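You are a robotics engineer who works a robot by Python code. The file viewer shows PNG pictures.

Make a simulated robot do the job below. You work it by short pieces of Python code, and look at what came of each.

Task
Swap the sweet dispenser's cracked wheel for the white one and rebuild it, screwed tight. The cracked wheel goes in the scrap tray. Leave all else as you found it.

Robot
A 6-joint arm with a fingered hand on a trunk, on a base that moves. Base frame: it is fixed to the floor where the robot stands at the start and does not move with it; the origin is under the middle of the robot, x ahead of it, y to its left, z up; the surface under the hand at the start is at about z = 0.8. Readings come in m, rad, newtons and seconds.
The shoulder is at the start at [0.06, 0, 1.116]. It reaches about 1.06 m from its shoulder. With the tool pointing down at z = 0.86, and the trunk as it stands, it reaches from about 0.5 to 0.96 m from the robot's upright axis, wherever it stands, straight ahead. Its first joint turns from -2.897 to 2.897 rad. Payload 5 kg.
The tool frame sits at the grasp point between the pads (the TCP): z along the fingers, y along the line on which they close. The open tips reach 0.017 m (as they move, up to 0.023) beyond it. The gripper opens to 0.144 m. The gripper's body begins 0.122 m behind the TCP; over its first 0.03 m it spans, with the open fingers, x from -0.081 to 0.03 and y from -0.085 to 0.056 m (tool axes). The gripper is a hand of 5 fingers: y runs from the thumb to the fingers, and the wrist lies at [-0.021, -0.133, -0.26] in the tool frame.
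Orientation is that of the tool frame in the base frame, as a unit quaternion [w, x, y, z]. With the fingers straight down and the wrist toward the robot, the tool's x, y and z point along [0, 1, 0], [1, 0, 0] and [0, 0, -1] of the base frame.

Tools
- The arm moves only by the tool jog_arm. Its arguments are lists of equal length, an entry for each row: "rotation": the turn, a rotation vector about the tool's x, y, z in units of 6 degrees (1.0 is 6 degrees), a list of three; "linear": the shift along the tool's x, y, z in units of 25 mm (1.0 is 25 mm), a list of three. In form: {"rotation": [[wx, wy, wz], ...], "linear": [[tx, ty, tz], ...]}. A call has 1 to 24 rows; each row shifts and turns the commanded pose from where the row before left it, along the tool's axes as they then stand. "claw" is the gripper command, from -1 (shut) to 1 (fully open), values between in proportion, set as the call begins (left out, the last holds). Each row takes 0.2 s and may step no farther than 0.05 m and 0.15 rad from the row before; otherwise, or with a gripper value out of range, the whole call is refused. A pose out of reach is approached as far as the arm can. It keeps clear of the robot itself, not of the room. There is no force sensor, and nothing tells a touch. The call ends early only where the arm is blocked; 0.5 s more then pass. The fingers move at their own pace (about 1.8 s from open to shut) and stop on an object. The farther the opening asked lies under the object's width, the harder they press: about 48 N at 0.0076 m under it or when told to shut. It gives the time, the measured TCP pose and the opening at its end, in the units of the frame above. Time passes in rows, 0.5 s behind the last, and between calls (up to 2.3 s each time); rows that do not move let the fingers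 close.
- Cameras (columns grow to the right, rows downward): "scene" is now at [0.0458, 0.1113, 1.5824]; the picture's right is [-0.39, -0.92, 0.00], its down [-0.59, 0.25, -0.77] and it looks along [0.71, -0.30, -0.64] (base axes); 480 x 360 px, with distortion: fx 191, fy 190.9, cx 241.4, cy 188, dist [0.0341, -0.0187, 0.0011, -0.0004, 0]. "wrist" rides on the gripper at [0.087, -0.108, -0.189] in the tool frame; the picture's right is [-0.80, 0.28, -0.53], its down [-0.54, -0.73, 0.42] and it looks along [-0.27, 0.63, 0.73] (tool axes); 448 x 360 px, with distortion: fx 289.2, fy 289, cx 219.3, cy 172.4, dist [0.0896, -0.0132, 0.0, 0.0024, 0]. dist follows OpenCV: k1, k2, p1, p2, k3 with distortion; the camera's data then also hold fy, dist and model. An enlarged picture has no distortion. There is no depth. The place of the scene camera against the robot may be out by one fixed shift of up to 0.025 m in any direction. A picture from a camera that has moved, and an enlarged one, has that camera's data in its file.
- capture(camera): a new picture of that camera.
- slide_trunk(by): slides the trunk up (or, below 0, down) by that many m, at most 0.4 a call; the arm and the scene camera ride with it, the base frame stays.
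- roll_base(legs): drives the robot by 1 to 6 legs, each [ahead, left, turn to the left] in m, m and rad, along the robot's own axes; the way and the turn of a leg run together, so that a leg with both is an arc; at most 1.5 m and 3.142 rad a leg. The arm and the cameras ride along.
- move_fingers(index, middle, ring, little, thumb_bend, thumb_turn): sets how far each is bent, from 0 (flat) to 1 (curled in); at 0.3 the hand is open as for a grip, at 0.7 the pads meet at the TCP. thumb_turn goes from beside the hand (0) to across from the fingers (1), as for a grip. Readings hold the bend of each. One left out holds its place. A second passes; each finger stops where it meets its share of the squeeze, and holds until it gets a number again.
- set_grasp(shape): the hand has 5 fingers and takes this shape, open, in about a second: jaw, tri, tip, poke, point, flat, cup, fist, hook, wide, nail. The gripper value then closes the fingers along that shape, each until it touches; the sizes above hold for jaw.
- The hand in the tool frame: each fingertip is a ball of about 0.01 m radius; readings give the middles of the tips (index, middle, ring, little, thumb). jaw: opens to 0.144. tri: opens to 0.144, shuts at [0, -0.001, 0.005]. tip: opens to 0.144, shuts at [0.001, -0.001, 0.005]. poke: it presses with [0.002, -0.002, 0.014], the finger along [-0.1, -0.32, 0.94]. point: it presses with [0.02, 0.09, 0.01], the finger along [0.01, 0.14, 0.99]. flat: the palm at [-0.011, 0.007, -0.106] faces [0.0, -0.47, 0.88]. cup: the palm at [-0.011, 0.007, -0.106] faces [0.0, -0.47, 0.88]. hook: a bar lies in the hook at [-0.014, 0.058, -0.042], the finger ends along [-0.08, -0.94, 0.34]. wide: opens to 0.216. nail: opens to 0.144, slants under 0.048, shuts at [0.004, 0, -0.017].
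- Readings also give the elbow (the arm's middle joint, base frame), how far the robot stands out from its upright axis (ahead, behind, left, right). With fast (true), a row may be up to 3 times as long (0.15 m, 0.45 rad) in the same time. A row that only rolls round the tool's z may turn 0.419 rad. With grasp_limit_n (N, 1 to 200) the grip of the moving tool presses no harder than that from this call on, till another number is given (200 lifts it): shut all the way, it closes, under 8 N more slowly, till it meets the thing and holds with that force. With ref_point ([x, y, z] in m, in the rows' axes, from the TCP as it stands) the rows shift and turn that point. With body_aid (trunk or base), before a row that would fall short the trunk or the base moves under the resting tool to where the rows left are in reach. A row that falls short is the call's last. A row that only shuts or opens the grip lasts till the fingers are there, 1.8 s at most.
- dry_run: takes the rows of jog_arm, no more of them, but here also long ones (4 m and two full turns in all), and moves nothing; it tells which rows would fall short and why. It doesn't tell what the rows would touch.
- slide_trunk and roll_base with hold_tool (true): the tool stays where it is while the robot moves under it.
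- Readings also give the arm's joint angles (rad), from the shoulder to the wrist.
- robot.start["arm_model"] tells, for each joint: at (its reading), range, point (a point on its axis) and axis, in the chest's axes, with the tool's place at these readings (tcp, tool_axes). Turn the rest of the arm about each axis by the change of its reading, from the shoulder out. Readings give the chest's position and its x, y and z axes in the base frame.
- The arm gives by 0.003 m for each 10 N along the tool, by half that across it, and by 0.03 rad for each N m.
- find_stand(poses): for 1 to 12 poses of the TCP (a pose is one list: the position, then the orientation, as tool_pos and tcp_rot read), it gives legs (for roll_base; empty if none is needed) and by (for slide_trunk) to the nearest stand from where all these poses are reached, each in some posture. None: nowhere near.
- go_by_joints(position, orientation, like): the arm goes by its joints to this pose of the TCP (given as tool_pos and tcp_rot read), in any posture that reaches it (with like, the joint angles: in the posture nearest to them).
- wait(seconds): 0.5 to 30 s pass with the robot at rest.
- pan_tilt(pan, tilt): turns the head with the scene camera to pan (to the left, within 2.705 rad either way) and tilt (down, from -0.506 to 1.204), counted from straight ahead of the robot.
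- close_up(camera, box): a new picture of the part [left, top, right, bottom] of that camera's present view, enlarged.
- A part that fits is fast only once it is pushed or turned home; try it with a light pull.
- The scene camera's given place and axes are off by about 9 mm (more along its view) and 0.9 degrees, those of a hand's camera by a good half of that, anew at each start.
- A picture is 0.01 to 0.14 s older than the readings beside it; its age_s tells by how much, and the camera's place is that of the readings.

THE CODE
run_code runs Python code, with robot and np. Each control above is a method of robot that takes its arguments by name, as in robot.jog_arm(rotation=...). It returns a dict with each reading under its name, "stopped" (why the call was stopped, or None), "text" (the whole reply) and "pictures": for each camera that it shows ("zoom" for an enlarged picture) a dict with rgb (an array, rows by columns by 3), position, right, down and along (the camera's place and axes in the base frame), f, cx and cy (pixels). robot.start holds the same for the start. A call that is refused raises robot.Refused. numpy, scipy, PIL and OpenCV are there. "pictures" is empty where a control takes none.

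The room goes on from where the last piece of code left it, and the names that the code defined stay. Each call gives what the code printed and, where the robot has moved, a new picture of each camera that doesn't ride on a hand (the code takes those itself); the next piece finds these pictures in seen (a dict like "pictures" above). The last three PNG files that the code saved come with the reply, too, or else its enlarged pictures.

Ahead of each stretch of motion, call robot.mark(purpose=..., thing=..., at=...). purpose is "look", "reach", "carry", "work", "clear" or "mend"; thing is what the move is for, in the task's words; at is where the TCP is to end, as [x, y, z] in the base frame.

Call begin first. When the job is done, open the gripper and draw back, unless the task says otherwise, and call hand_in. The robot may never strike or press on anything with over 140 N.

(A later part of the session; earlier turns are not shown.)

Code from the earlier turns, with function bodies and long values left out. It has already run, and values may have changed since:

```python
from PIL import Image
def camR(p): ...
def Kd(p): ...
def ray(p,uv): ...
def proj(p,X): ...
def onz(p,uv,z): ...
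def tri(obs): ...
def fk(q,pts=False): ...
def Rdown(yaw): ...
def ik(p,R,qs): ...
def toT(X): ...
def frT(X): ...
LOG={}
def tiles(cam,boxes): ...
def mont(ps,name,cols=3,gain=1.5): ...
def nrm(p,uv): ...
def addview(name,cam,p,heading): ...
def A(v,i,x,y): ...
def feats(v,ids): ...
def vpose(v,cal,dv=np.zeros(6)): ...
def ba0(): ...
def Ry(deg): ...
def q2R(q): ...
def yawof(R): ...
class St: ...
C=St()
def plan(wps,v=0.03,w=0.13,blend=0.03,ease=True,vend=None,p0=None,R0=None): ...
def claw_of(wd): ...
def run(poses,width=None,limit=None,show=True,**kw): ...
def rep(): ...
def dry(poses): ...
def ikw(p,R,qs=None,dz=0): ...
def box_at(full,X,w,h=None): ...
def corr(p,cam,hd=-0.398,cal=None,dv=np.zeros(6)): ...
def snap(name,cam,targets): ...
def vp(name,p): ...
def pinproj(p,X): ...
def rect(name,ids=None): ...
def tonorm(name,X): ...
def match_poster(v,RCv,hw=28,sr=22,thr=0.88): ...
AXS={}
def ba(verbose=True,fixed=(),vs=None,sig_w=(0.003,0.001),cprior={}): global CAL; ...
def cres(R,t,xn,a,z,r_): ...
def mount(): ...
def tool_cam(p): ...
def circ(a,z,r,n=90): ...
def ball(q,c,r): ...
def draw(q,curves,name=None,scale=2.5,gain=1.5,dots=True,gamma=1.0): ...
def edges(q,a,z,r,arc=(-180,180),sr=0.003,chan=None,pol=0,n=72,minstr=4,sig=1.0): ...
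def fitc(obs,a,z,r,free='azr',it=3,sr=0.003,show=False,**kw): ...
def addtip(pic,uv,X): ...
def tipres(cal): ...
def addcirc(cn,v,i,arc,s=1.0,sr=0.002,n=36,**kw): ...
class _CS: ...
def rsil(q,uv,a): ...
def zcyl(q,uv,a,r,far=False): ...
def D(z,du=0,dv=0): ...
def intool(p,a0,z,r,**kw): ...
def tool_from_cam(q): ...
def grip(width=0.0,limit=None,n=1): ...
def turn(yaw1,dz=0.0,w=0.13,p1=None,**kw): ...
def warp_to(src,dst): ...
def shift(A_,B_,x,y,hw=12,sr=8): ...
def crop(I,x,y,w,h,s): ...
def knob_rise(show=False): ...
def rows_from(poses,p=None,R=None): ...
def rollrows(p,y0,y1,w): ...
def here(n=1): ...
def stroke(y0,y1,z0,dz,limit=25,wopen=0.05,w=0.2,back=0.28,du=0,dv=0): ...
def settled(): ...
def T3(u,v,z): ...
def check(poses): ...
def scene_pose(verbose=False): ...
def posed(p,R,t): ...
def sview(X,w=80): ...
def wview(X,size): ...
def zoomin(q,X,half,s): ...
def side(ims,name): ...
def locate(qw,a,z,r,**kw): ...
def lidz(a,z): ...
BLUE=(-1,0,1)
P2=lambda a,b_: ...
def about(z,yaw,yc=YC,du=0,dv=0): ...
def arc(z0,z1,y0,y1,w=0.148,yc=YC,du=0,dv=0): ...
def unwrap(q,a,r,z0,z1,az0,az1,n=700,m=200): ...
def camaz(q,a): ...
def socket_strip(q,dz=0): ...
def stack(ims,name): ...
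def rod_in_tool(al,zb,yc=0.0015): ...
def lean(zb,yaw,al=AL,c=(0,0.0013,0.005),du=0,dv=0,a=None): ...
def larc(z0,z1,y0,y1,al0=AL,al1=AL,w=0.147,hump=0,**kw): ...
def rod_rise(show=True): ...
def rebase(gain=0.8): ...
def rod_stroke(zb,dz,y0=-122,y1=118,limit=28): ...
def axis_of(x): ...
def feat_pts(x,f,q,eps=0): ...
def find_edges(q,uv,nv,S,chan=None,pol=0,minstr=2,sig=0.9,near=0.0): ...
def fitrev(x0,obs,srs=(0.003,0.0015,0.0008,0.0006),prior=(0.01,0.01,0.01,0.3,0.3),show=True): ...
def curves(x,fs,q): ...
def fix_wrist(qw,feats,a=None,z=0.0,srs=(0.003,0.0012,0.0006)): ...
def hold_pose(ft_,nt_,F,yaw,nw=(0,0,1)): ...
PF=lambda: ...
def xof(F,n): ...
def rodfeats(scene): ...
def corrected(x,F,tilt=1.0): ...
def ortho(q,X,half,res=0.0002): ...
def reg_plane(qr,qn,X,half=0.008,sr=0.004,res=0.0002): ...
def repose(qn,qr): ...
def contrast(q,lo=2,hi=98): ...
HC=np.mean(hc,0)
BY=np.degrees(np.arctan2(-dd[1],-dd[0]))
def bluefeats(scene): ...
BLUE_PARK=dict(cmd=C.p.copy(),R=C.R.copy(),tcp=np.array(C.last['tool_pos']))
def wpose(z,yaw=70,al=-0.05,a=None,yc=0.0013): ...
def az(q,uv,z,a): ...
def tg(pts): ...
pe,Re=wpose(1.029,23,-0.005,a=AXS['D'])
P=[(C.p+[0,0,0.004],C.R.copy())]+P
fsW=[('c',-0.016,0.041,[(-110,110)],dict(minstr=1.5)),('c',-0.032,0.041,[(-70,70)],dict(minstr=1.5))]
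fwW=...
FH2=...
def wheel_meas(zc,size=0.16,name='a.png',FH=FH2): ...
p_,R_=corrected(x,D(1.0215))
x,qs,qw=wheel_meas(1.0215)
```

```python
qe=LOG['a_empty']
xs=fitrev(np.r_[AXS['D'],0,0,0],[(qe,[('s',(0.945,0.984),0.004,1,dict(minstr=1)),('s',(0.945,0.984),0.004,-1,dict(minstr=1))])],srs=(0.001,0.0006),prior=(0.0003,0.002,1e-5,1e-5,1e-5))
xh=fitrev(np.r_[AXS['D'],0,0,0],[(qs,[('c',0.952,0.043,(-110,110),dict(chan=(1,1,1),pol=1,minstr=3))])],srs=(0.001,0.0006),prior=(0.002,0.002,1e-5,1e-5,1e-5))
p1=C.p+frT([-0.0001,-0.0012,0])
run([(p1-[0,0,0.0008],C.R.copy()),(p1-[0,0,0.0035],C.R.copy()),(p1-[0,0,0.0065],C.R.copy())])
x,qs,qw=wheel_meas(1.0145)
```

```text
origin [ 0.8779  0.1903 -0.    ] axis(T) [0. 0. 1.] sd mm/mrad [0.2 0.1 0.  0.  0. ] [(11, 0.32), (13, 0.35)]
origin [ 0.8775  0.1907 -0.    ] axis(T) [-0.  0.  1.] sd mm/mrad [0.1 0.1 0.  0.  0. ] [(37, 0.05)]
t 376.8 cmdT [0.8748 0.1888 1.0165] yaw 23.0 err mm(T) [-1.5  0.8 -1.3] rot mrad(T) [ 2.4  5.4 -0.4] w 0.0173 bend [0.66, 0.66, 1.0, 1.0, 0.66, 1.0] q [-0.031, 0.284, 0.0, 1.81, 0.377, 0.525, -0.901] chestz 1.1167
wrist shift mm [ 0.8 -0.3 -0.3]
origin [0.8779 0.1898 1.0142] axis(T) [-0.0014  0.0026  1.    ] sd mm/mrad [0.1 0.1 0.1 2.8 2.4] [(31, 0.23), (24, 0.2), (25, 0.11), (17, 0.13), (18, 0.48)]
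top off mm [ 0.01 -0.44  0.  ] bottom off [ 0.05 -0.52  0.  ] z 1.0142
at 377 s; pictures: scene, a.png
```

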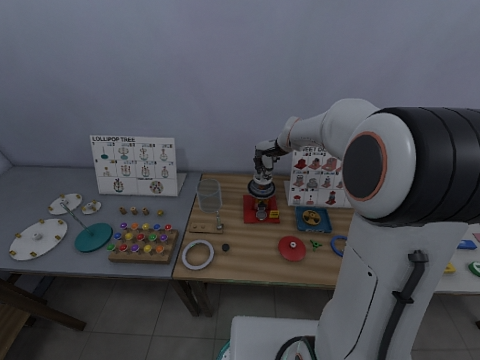

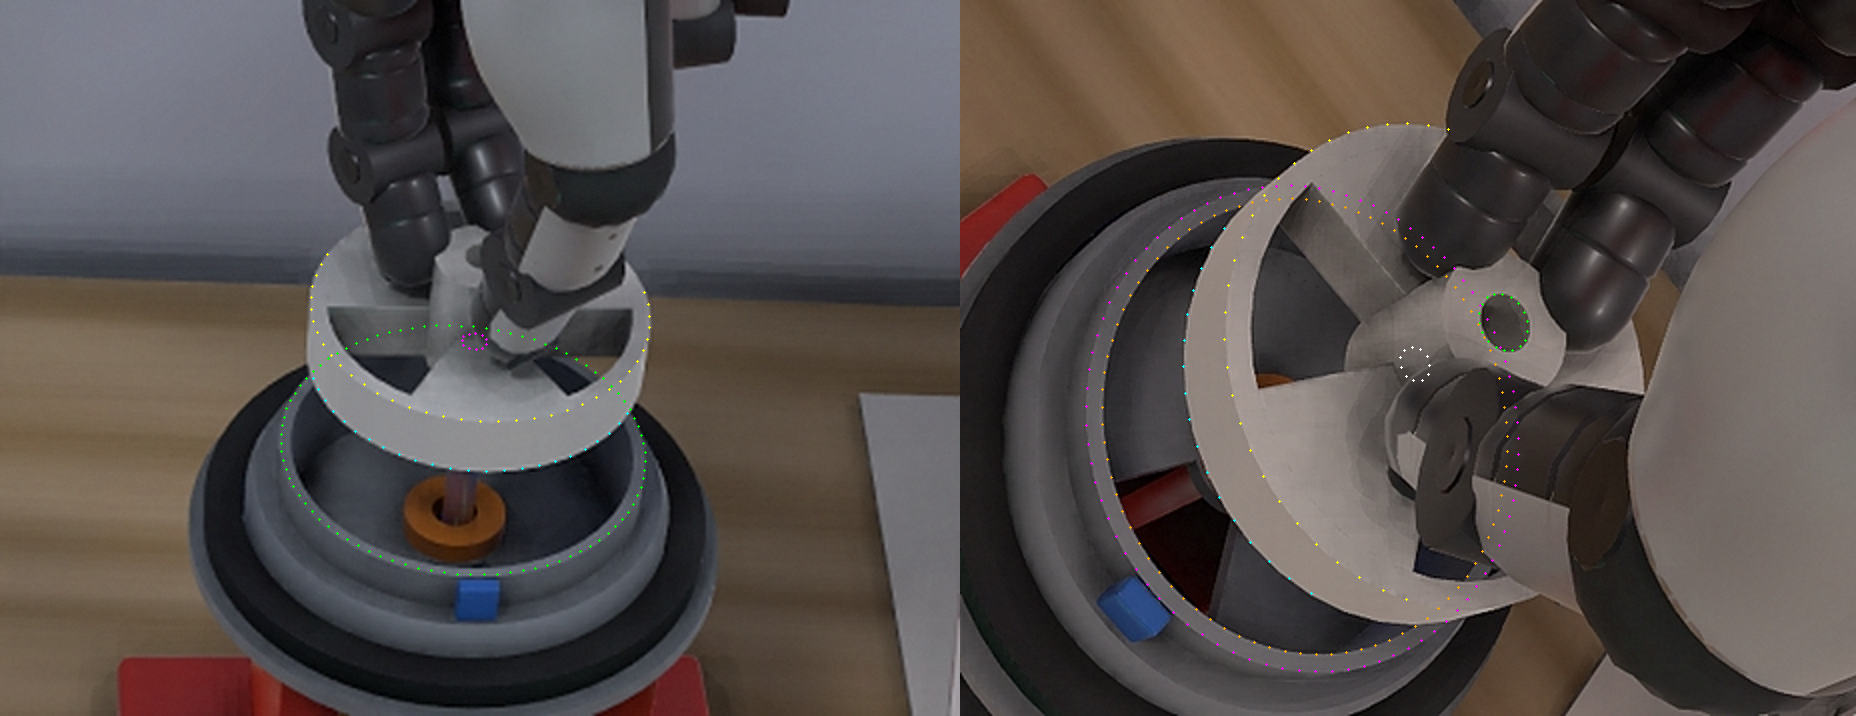

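```python
p1=C.p+frT([0,0.0005,0])
run([(p1-[0,0,d],C.R.copy()) for d in (0.003,0.009,0.016,0.023,0.029,0.033)])
FH3=[('c',0.952,0.0458,(-100,50),dict(chan=(1,1,1),minstr=2)),('c',0.943,0.0536,(-100,50),dict(chan=(1,1,1),minstr=2))]
x,qs,qw=wheel_meas(0.9812,FH=FH3);settled()
```

```text
t 378.5 cmdT [0.8748 0.1893 0.9835] yaw 23.0 err mm(T) [-0.7  0.  -1.1] rot mrad(T) [ 2.4  5.4 -0.4] w 0.0167 bend [0.67, 0.66, 1.0, 1.0, 0.66, 1.0] q [-0.03, 0.328, 0.0, 1.84, 0.482, 0.454, -0.977] chestz 1.1168
wrist shift mm [-0.2 -0.2  0.1]
origin [0.8762 0.1906 0.983 ] axis(T) [-0.0172 -0.0051  0.9998] sd mm/mrad [0.1 0.1 0.2 3.  2.4] [(35, 0.25), (24, 0.52), (27, 0.16), (17, 0.12), (9, 0.18)]
top off mm [-1.77  0.31  0.  ] bottom off [-1.22  0.48  0.01] z 0.9830
settled err mm [-1.   0.4 -0.3] mrad [2.1 4.8 0.1]
at 378 s; pictures: scene, a.png
```

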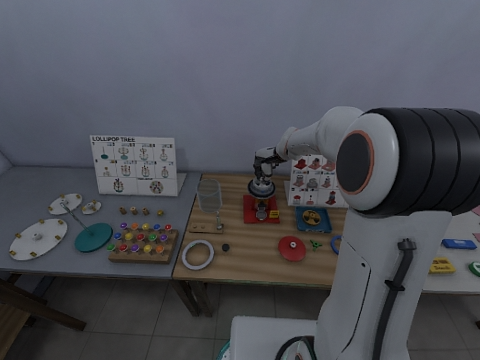

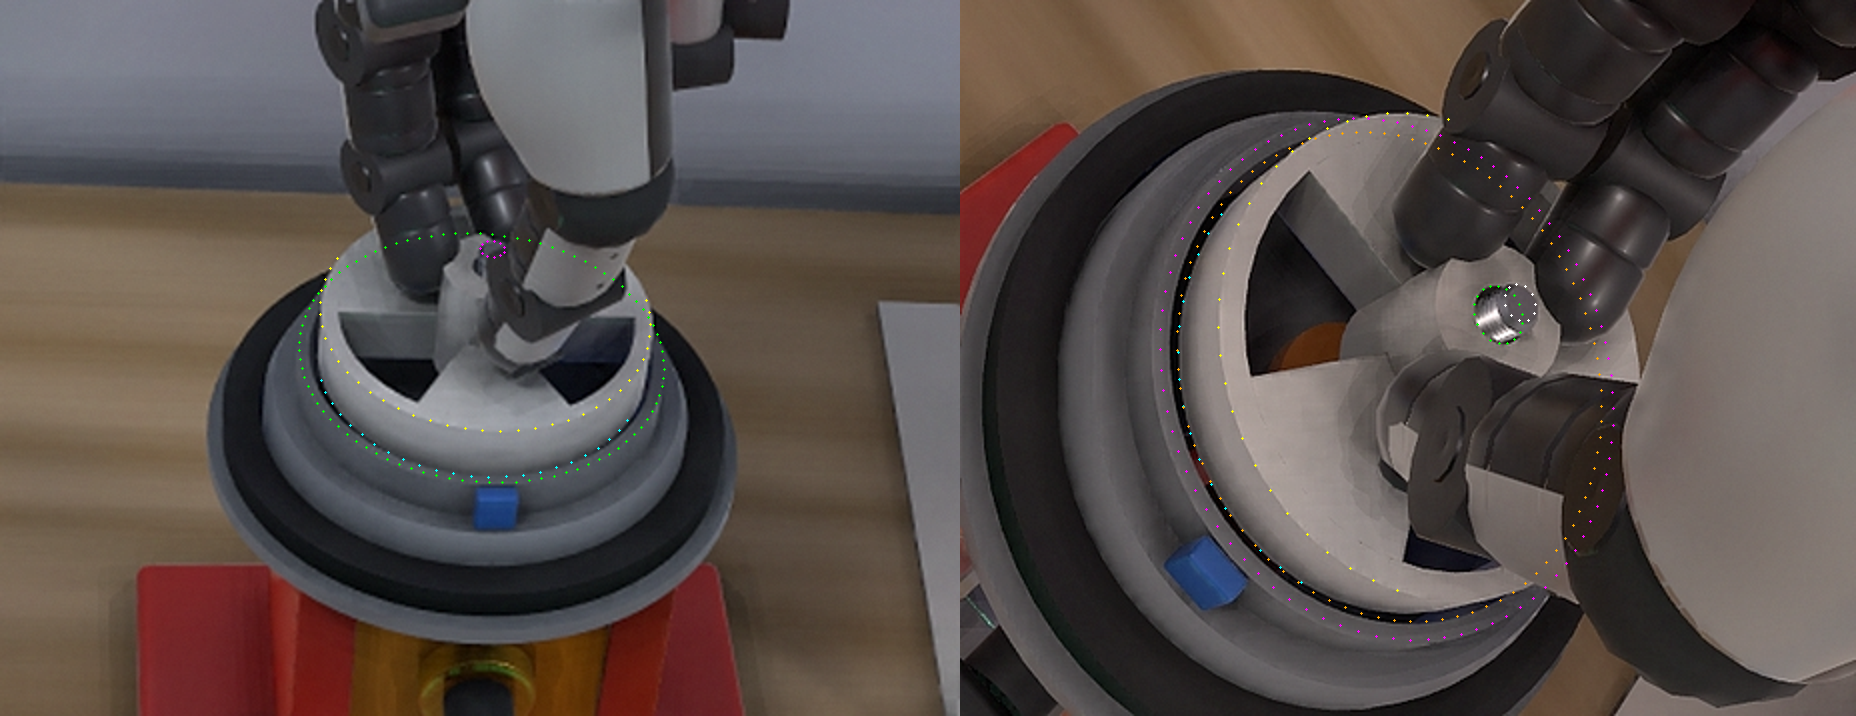

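```python
p1=C.p+frT([0.0007,-0.0001,0])
run([(p1-[0,0,d],C.R.copy()) for d in (0.003,0.009,0.015,0.0195,0.0215)])
def vs_ref(key,X,w,name='a.png',sc=2):
    qr=LOG[key] if isinstance(key,str) else key
    return qr
print(type(LOG['a_wheel']), LOG['a_wheel'].keys() if isinstance(LOG['a_wheel'],dict) else len(LOG['a_wheel']))
qs=sview(D(0.95),50); qw=wview(D(0.95),0.14); qw=fix_wrist(qw,FH3,srs=(0.0014,0.001,0.0006))
fs1=[('c',-0.016,0.036,[(-100,-35),(35,100)],dict(minstr=1.5))]
fw1=[('c',-0.016,0.036,[(-60,-5)],dict(minstr=1.5)),('c',0,0.0047,[(-100,100)],dict(minstr=1.5,step=20))]
x=np.r_[D(0.961),0,0]
side([draw(qs,[circ(AXS['D'],0.945,0.0366),circ(AXS['D'],0.961,0.012,30),circ(AXS['D'],0.987,0.003,12)],scale=2,gain=1.3,gamma=0.9),draw(qw,[circ(AXS['D'],0.945,0.0366),circ(AXS['D'],0.961,0.012,30),circ(AXS['D'],0.987,0.003,12),circ(AXS['D'],0.945,0.041)],scale=2,gain=1.3,gamma=0.9)],'a.png');settled()
```

```text
t 379.9 cmdT [0.8755 0.1892 0.962 ] yaw 23.0 err mm(T) [-0.1  1.1  0.7] rot mrad(T) [ 2.4  5.4 -0.4] w 0.0162 bend [0.67, 0.67, 1.0, 1.0, 0.66, 1.0] q [-0.03, 0.356, 0.0, 1.854, 0.557, 0.414, -1.035] chestz 1.1168
<class 'dict'> dict_keys(['position', 'right', 'down', 'along', 'f', 'cx', 'cy', 'age_s', 'rgb'])
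wrist shift mm [ 1.1 -0.3 -0.8]
settled err mm [-0.7 -0.5  1.1] mrad [1.3 5.  0.2]
at 380 s; pictures: scene, a.png
```

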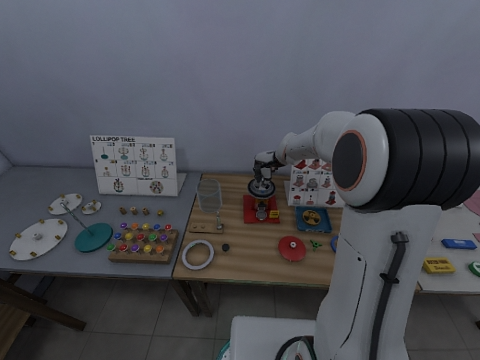

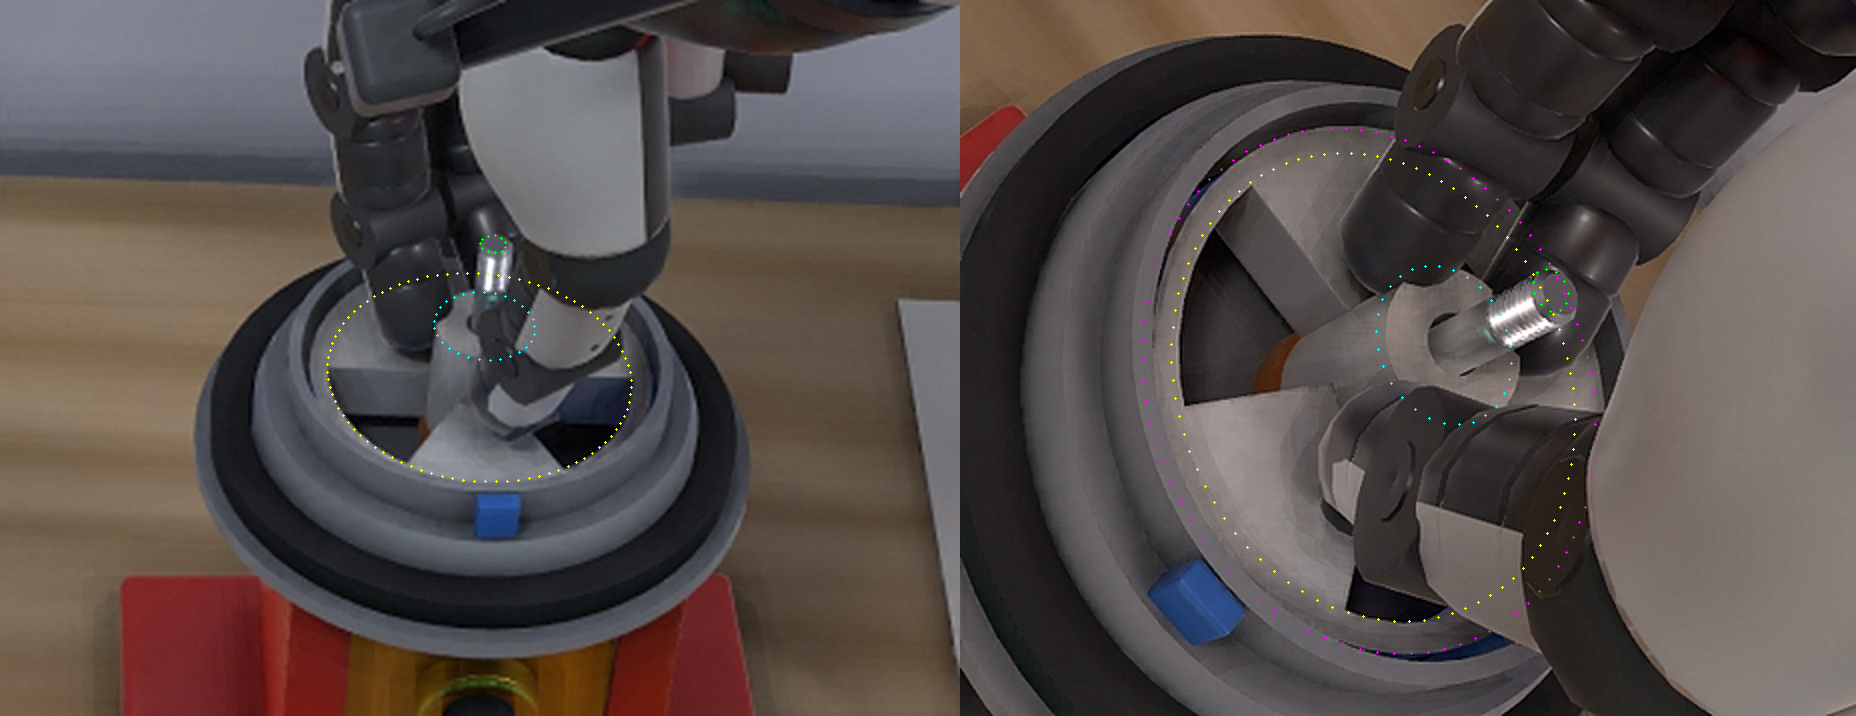

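```python
robot.mark(purpose='work',thing='white wheel',at=list(map(float,C.p-[0,0,0.0018])))
run([(C.p-[0,0,0.0018],C.R.copy())])
robot.mark(purpose='clear',thing='white wheel',at=list(map(float,D(1.02))))
run([(C.p+[0,0,0.001],C.R.copy())]*2,width=0.032)
print(BLUE_PARK)
pb_=T3(0.624,-0.175,0.856)
robot.mark(purpose='reach',thing='blue ring',at=list(map(float,T3(0.624,-0.175,0.826))))
P=plan([(C.p+[0,0,0.07],Ry(23)),(T3(0.76,0.03,1.0),Ry(22)),(pb_+[0,0,0.04],Ry(21)),(pb_,Ry(21))],v=0.033,blend=0.03)
check(P);qq=C.last['joint angles'];QQ=[]
for p_,R_ in P: qq,e=ikw(p_,R_,qq);QQ.append(qq)
print(np.round(np.array(QQ)[:,4:].T,2))
L_,W_=rows_from(P);print(robot.dry_run(linear=L_,rotation=W_)['text'][:200])
```

```text
t 380.5 cmdT [0.8755 0.1892 0.9602] yaw 23.0 err mm(T) [0.2 0.5 1.5] rot mrad(T) [ 1.6  3.6 -0.4] w 0.0184 bend [0.67, 0.67, 1.0, 1.0, 0.65, 1.0] q [-0.031, 0.358, 0.0, 1.855, 0.562, 0.408, -1.038] chestz 1.1168
t 381.4 cmdT [0.8755 0.1892 0.9612] yaw 23.0 err mm(T) [-0.   0.6 -0. ] rot mrad(T) [-0.2  4.3 -0.5] w 0.0252 bend [0.65, 0.64, 1.0, 1.0, 0.63, 1.0] q [-0.031, 0.358, 0.0, 1.855, 0.562, 0.408, -1.038] chestz 1.1167
{'cmd': array([ 0.5062, -0.4047,  0.8262]), 'R': array([[ 0.1388,  0.9903,  0.    ],
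       [ 0.9903, -0.1388,  0.    ],
       [ 0.    ,  0.    , -1.    ]]), 'tcp': array([ 0.5067, -0.4048,  0.825 ])}
rows 19 ik err 0.0000 lo [-0.03  0.09  0.    1.79  0.33  0.45 -2.37] hi [ 0.91  0.38  0.    2.18  0.85  0.88 -0.9 ]
[[ 0.49  0.36  0.33  0.38  0.45  0.5   0.55  0.59  0.63  0.68  0.71  0.74  0.76  0.76  0.77  0.76  0.77  0.82  0.85]
 [ 0.45  0.54  0.6   0.6   0.61  0.62  0.64  0.66  0.69  0.71  0.73  0.76  0.78  0.81  0.84  0.87  0.88  0.85  0.83]
 [-0.99 -0.9  -0.9  -0.99 -1.09 -1.2  -1.31 -1.41 -1.52 -1.63 -1.74 -1.85 -1.95 -2.04 -2.13 -2.2  -2.27 -2.34 -2.37]]
every row is in reach
fingertips at the last pose, as now bent (base frame): [[0.533, -0.394, 0.851], [0.532, -0.419, 0.851], [0.497, -0.441, 0.944], [0.495, -0.458, 0.952], [0.482, -0.403, 0.853]]
at 382 s; pictures: scene
```

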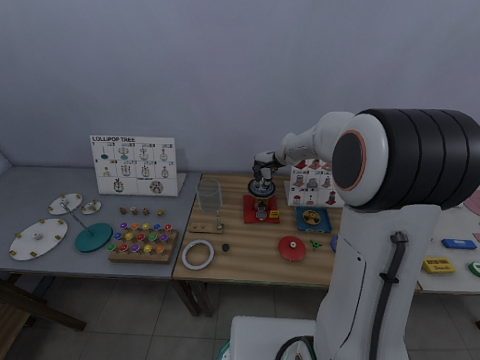

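```python
run(P[:4],show=False) if False else None
run(P)
scene_pose()
qd=sview(D(0.955),45);LOG['b_wheel']=qd
BC=T3(0.658,-0.161,0)[:2]
qs=sview(np.r_[BC,0.815],50); qw=wview(np.r_[BC,0.815]+frT([-0.015,0,0]),0.17)
side([draw(zoomin(LOG['a_wheel'],D(0.955),170,1),[circ(AXS['D'],0.961,0.012,30)],scale=2,gain=1.3,gamma=0.9),draw(qd,[circ(AXS['D'],0.961,0.012,30),circ(AXS['D'],0.945,0.0366,60)],scale=2,gain=1.3,gamma=0.9)],'b.png')
side([draw(qs,[circ(BC,0.810,0.05)],scale=2,gain=1.3,gamma=0.9),draw(qw,[circ(BC,0.810,0.05)],scale=2,gain=1.3,gamma=0.9)],'a.png')
```

```text
t 386.5 cmdT [ 0.624 -0.175  0.856] yaw 21.0 err mm(T) [-0.3 -1.4 -0.3] rot mrad(T) [2.3 5.5 0.5] w 0.0331 bend [0.61, 0.61, 0.95, 0.96, 0.61, 1.0] q [0.909, 0.382, 0.0, 2.143, 0.838, 0.836, -2.353] chestz 1.1165
at 387 s; pictures: scene, b.png, a.png
```

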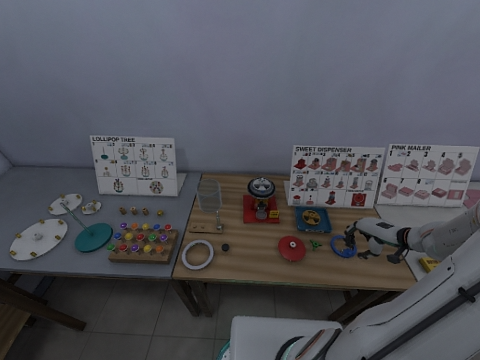

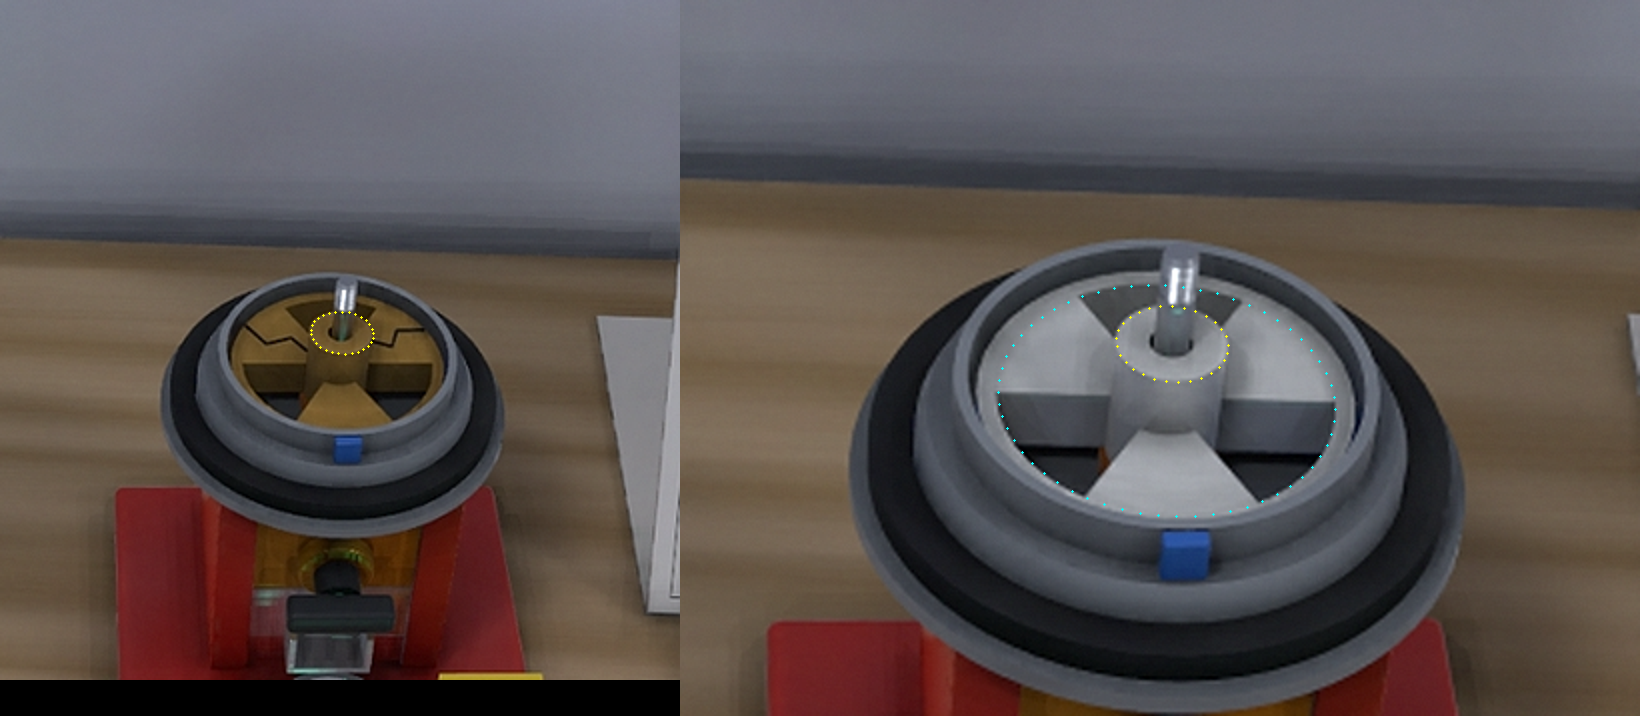

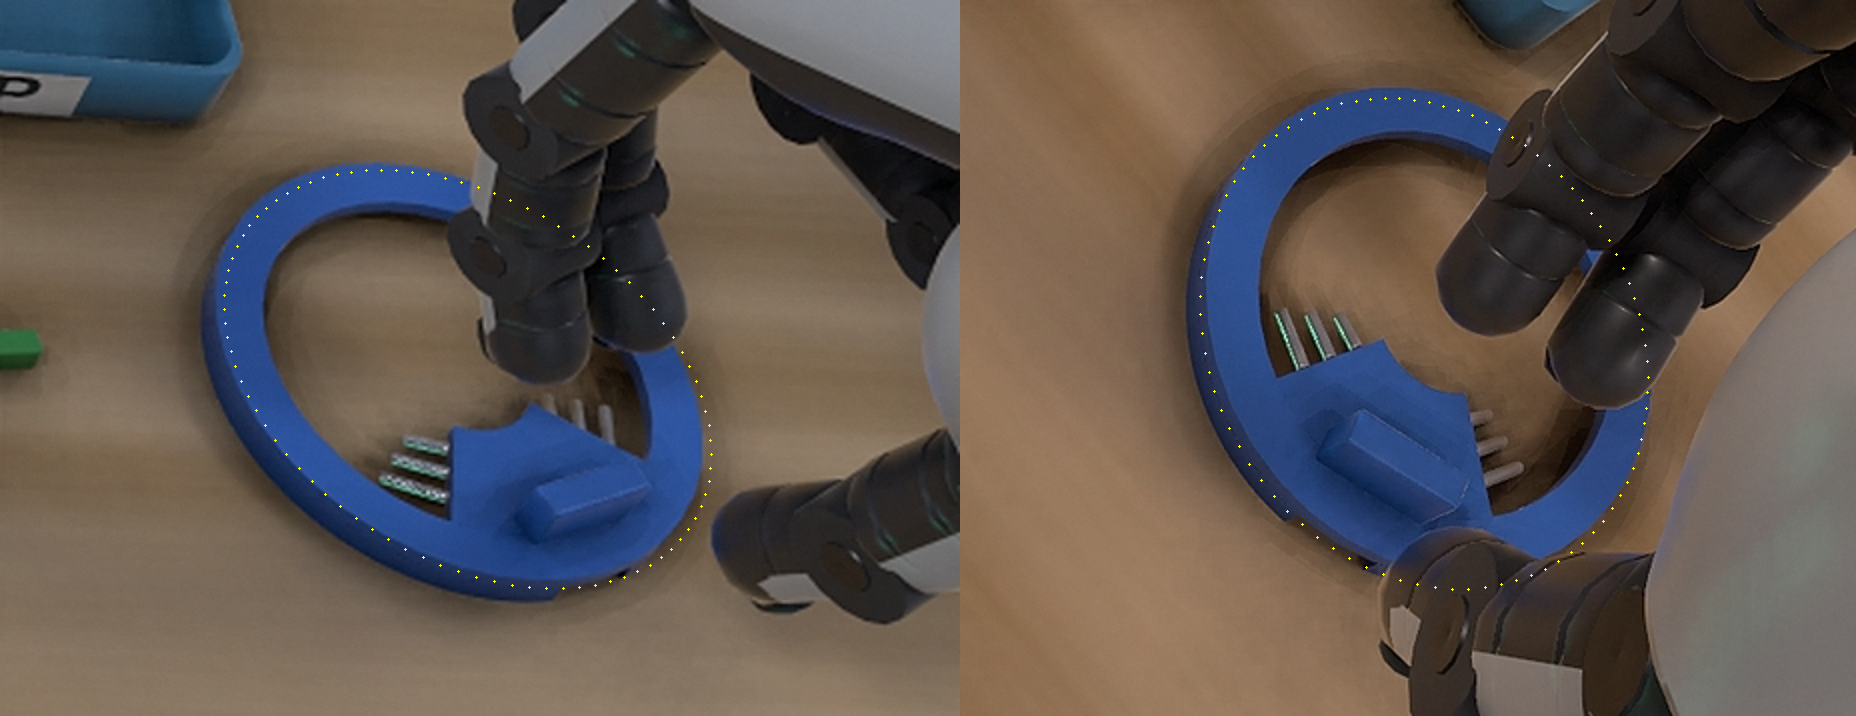

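```python
c1=robot.close_up(camera='scene',box=[286,142,336,180])['pictures']['zoom'];c2=robot.close_up(camera='scene',box=[334,143,384,181])['pictures']['zoom']
c3=robot.close_up(camera='scene',box=[284,172,334,210])['pictures']['zoom'];c4=robot.close_up(camera='scene',box=[330,173,380,211])['pictures']['zoom']
def im(c): return Image.fromarray(np.clip(c['rgb']*1.35,0,255).astype(np.uint8)).resize((900,684),Image.BICUBIC)
M=Image.new('RGB',(1800,1368));M.paste(im(c1),(0,0));M.paste(im(c2),(900,0));M.paste(im(c3),(0,684));M.paste(im(c4),(900,684));M.save('c.png')
bfs=[('c',0,0.05,[(130,290)],dict(chan=BLUE,pol=-1,minstr=4)),('c',0,0.0398,[(-120,-10),(60,120)],dict(chan=BLUE,pol=1,minstr=4)),('c',-0.009,0.05,[(-85,-10)],dict(chan=BLUE,pol=-1,minstr=4))]
x=fitrev(np.r_[BC+frT([0.001,0.001,0])[:2],0.811,0,0],[(qs,bfs),(qw,bfs)],srs=(0.003,0.0015,0.001,0.0006))
side([draw(qs,curves(x,bfs,qs),scale=2,gain=1.3,gamma=0.9),draw(qw,curves(x,bfs,qw),scale=2,gain=1.3,gamma=0.9)],'a.png')
```

```text
origin [ 0.66   -0.1594  0.8102] axis(T) [0.0107 0.011  0.9999] sd mm/mrad [0.1 0.1 0.2 3.6 3.8] [(17, 0.1), (22, 0.11), (11, 1.12), (12, 0.84), (28, 0.63), (11, 0.16)]
at 387 s; pictures: c.png, a.png
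```

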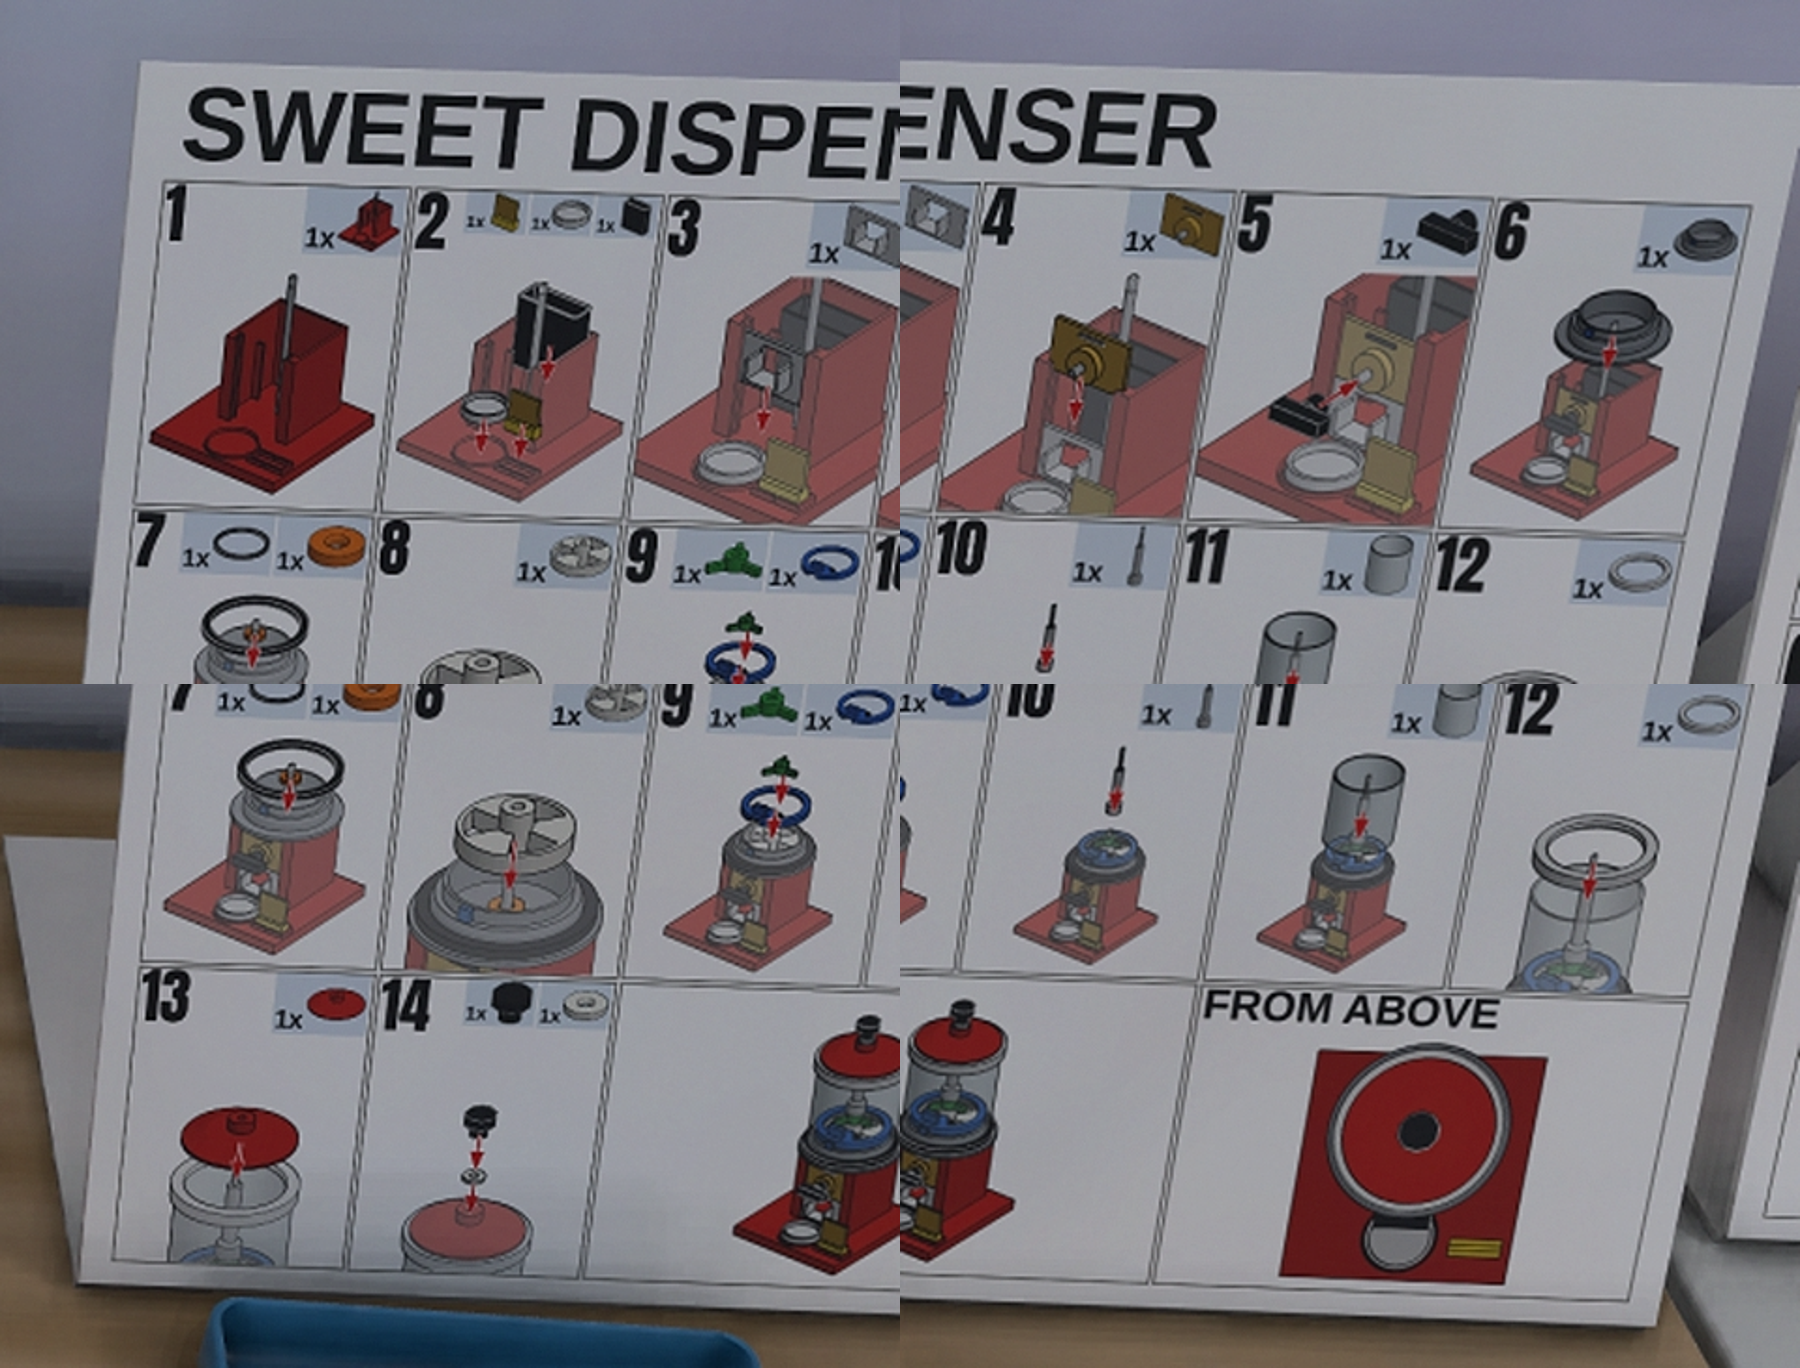

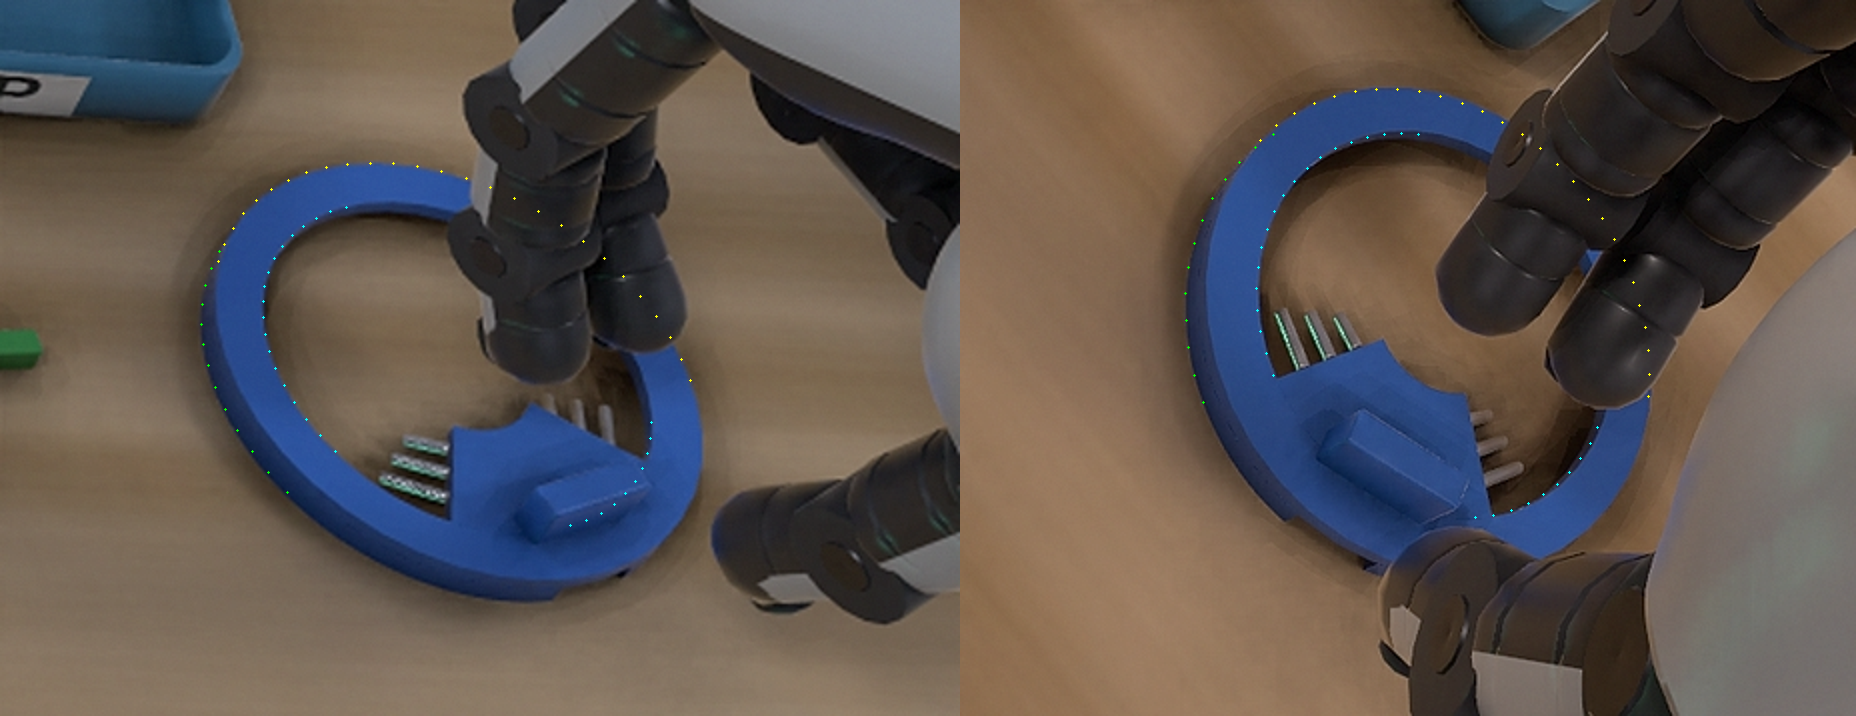

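```python
x2=fitrev(x,[(qw,bfs)],srs=(0.001,0.0006),prior=(0.01,0.01,0.01,0.001,0.001))
x2=fitrev(np.r_[x2[:3],0,0],[(qw,bfs)],srs=(0.001,0.0006),prior=(0.01,0.01,0.01,0.0001,0.0001))
def Wp(u,v,z): return toT(onz(qw,((u-960)/2,v/2),z))
zz=x2[2]
pts=[Wp(1382,340,zz),Wp(1466,395,zz),Wp(1276,377,zz),Wp(1491,517,zz)]
c_=toT(x2[:3])
for p_ in pts: d=p_-c_;print(np.round(np.degrees(np.arctan2(d[1],d[0]))%360,1),np.hypot(*d[:2]).round(4))
d=pts[2]-pts[3];print('yaw',np.degrees(np.arctan2(d[1],d[0]))-90)
hs=[Wp(1360,409,zz+0.0129),Wp(1347,438,zz+0.0129),Wp(1456,512,zz+0.0129),Wp(1469,480,zz+0.0129)];print(np.round(hs,4),np.mean(hs,0))
pt,Rr=settled();print('handle in tool',Rr.T@(T3(*np.mean(hs,0))-pt))
ys=np.degrees(np.arctan2(d[1],d[0]))-90
hc=c_[:2]-0.0373*np.array([np.cos(np.radians(ys)),np.sin(np.radians(ys))]);print(hc)
```

```text
origin [ 0.6597 -0.1594  0.8115] axis(T) [0.0103 0.0106 0.9999] sd mm/mrad [0.1 0.1 0.2 0.8 1.2] [(14, 0.31), (28, 0.19), (11, 0.48)]
origin [ 0.6597 -0.1595  0.8112] axis(T) [0. 0. 1.] sd mm/mrad [0.1 0.1 0.2 0.1 0.1] [(14, 0.12), (28, 0.16), (11, 0.53)]
161.9 0.0161
238.4 0.0164
160.6 0.0396
237.0 0.04
yaw 18.419297608487
[[ 0.6238 -0.1595  0.8241]
 [ 0.6183 -0.1616  0.8241]
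 [ 0.6253 -0.1844  0.8241]
 [ 0.6315 -0.1823  0.8241]] [ 0.6247 -0.172   0.8241]
settled err mm [-0.1 -1.8  0.5] mrad [2.1 7.4 1.5]
handle in tool [0.004  0.0027 0.0325]
[ 0.6244 -0.1713]
at 387 s; pictures: none, as the robot has not moved
```

```python
hT=np.array([0.6246,-0.1717,0.8241]);dT=Rr.T@(T3(*hT)-pt);print(dT)
pg=C.p+Rr@(dT-np.array([0,0.0005,0.0022]))
P=[(C.p+(pg-C.p)*np.array([s1,s1,s2]),Ry(21-2*s1)) for s1,s2 in ((0.5,0.2),(1,0.5),(1,0.8),(1,0.95),(1,1))]
run(P,width=0.02)
qs=sview(np.r_[BC,0.815],50); qw=wview(np.r_[BC,0.815]+frT([-0.015,0,0]),0.17)
x2=fitrev(np.r_[x2[:3],0,0],[(qw,bfs)],srs=(0.002,0.001,0.0006),prior=(0.003,0.003,0.003,0.0001,0.0001))
pt,Rr=settled();print('ring in tool',Rr.T@(x2[:3]-pt))
side([draw(qs,[],scale=2,gain=1.3,gamma=0.9),draw(qw,curves(x2,bfs,qw),scale=2,gain=1.3,gamma=0.9)],'a.png')
```

```text
[0.0043 0.0027 0.0324]
t 388.0 cmdT [ 0.6242 -0.1701  0.8258] yaw 19.0 err mm(T) [ 0.2 -0.8  0.8] rot mrad(T) [-1.   2.6  2.9] w 0.0202 bend [0.66, 0.65, 0.95, 0.96, 0.65, 1.0] q [0.901, 0.435, 0.0, 2.171, 0.976, 0.768, -2.44] chestz 1.1165
origin [ 0.6613 -0.1576  0.8113] axis(T) [ 0. -0.  1.] sd mm/mrad [0.1 0.1 0.2 0.1 0.1] [(13, 0.1), (24, 0.18), (11, 0.57)]
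settled err mm [0.6 0.4 0.9] mrad [1.5 1.8 4.6]
ring in tool [-0.0007  0.0385  0.0154]
at 388 s; pictures: scene, a.png
```

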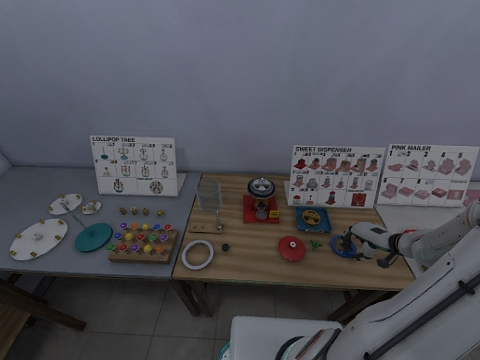

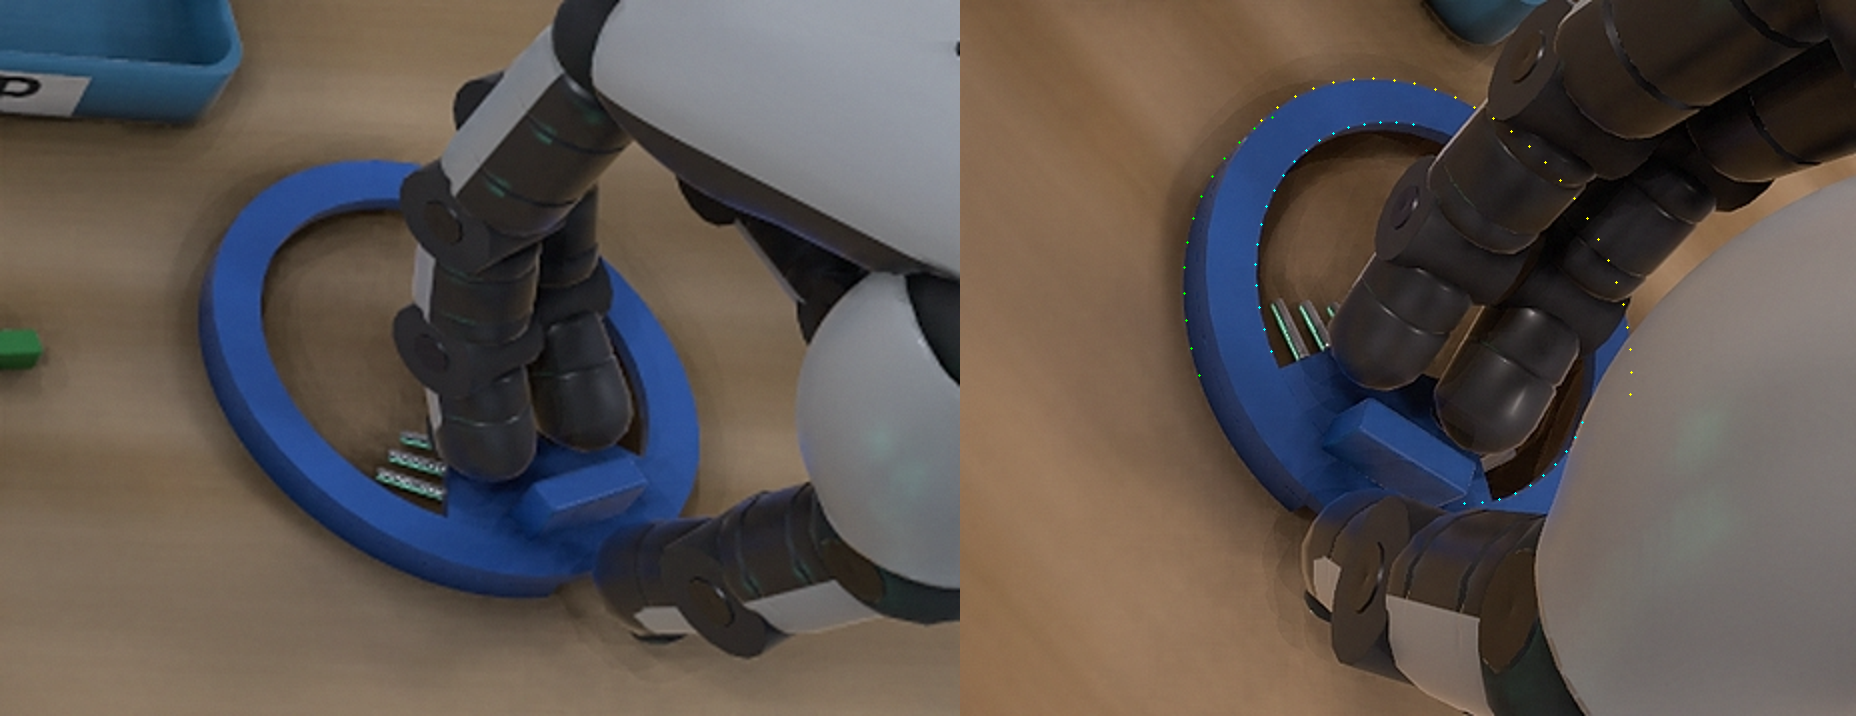

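```python
grip(0.0,14)
qw=wview(np.r_[BC,0.815]+frT([-0.015,0,0]),0.17);qs=sview(np.r_[BC,0.815],50)
x2=fitrev(np.r_[x2[:3],0,0],[(qs,bfs),(qw,bfs)],srs=(0.002,0.001,0.0006),prior=(0.003,0.003,0.003,0.1,0.1))
pt,Rr=settled();print('ring in tool',Rr.T@(x2[:3]-pt),C.last['fingertips'])
side([draw(qs,curves(x2,bfs,qs),scale=2,gain=1.3,gamma=0.9),draw(qw,curves(x2,bfs,qw),scale=2,gain=1.3,gamma=0.9)],'a.png')
print(toT(np.r_[HC[:2],0]),BY)
```

```text
t 389.1 cmdT [ 0.6242 -0.1701  0.8258] yaw 19.0 err mm(T) [-0.  -1.3  1.2] rot mrad(T) [0.  0.  2.9] w 0.003 bend [0.7, 0.7, 0.95, 0.97, 0.69, 1.0] q [0.902, 0.435, 0.0, 2.171, 0.976, 0.77, -2.443] chestz 1.1164
origin [ 0.6571 -0.16    0.8105] axis(T) [0.0031 0.0047 1.    ] sd mm/mrad [0.1 0.1 0.1 1.9 3.1] [(20, 0.17), (21, 0.07), (12, 0.98), (12, 0.27), (19, 0.46), (11, 0.23)]
settled err mm [-0.3 -1.3  0.5] mrad [0.5 1.1 4.5]
ring in tool [-0.0001  0.0351  0.0158] [[0.012, 0.0108, 0.0046], [-0.0133, 0.0097, 0.0063], [-0.035, -0.0101, -0.0792], [-0.051, -0.0109, -0.0895], [0.0001, -0.0136, 0.0036]]
[0.8406 0.1891 0.    ] 1.7689998565890752
at 389 s; pictures: scene, a.png
```

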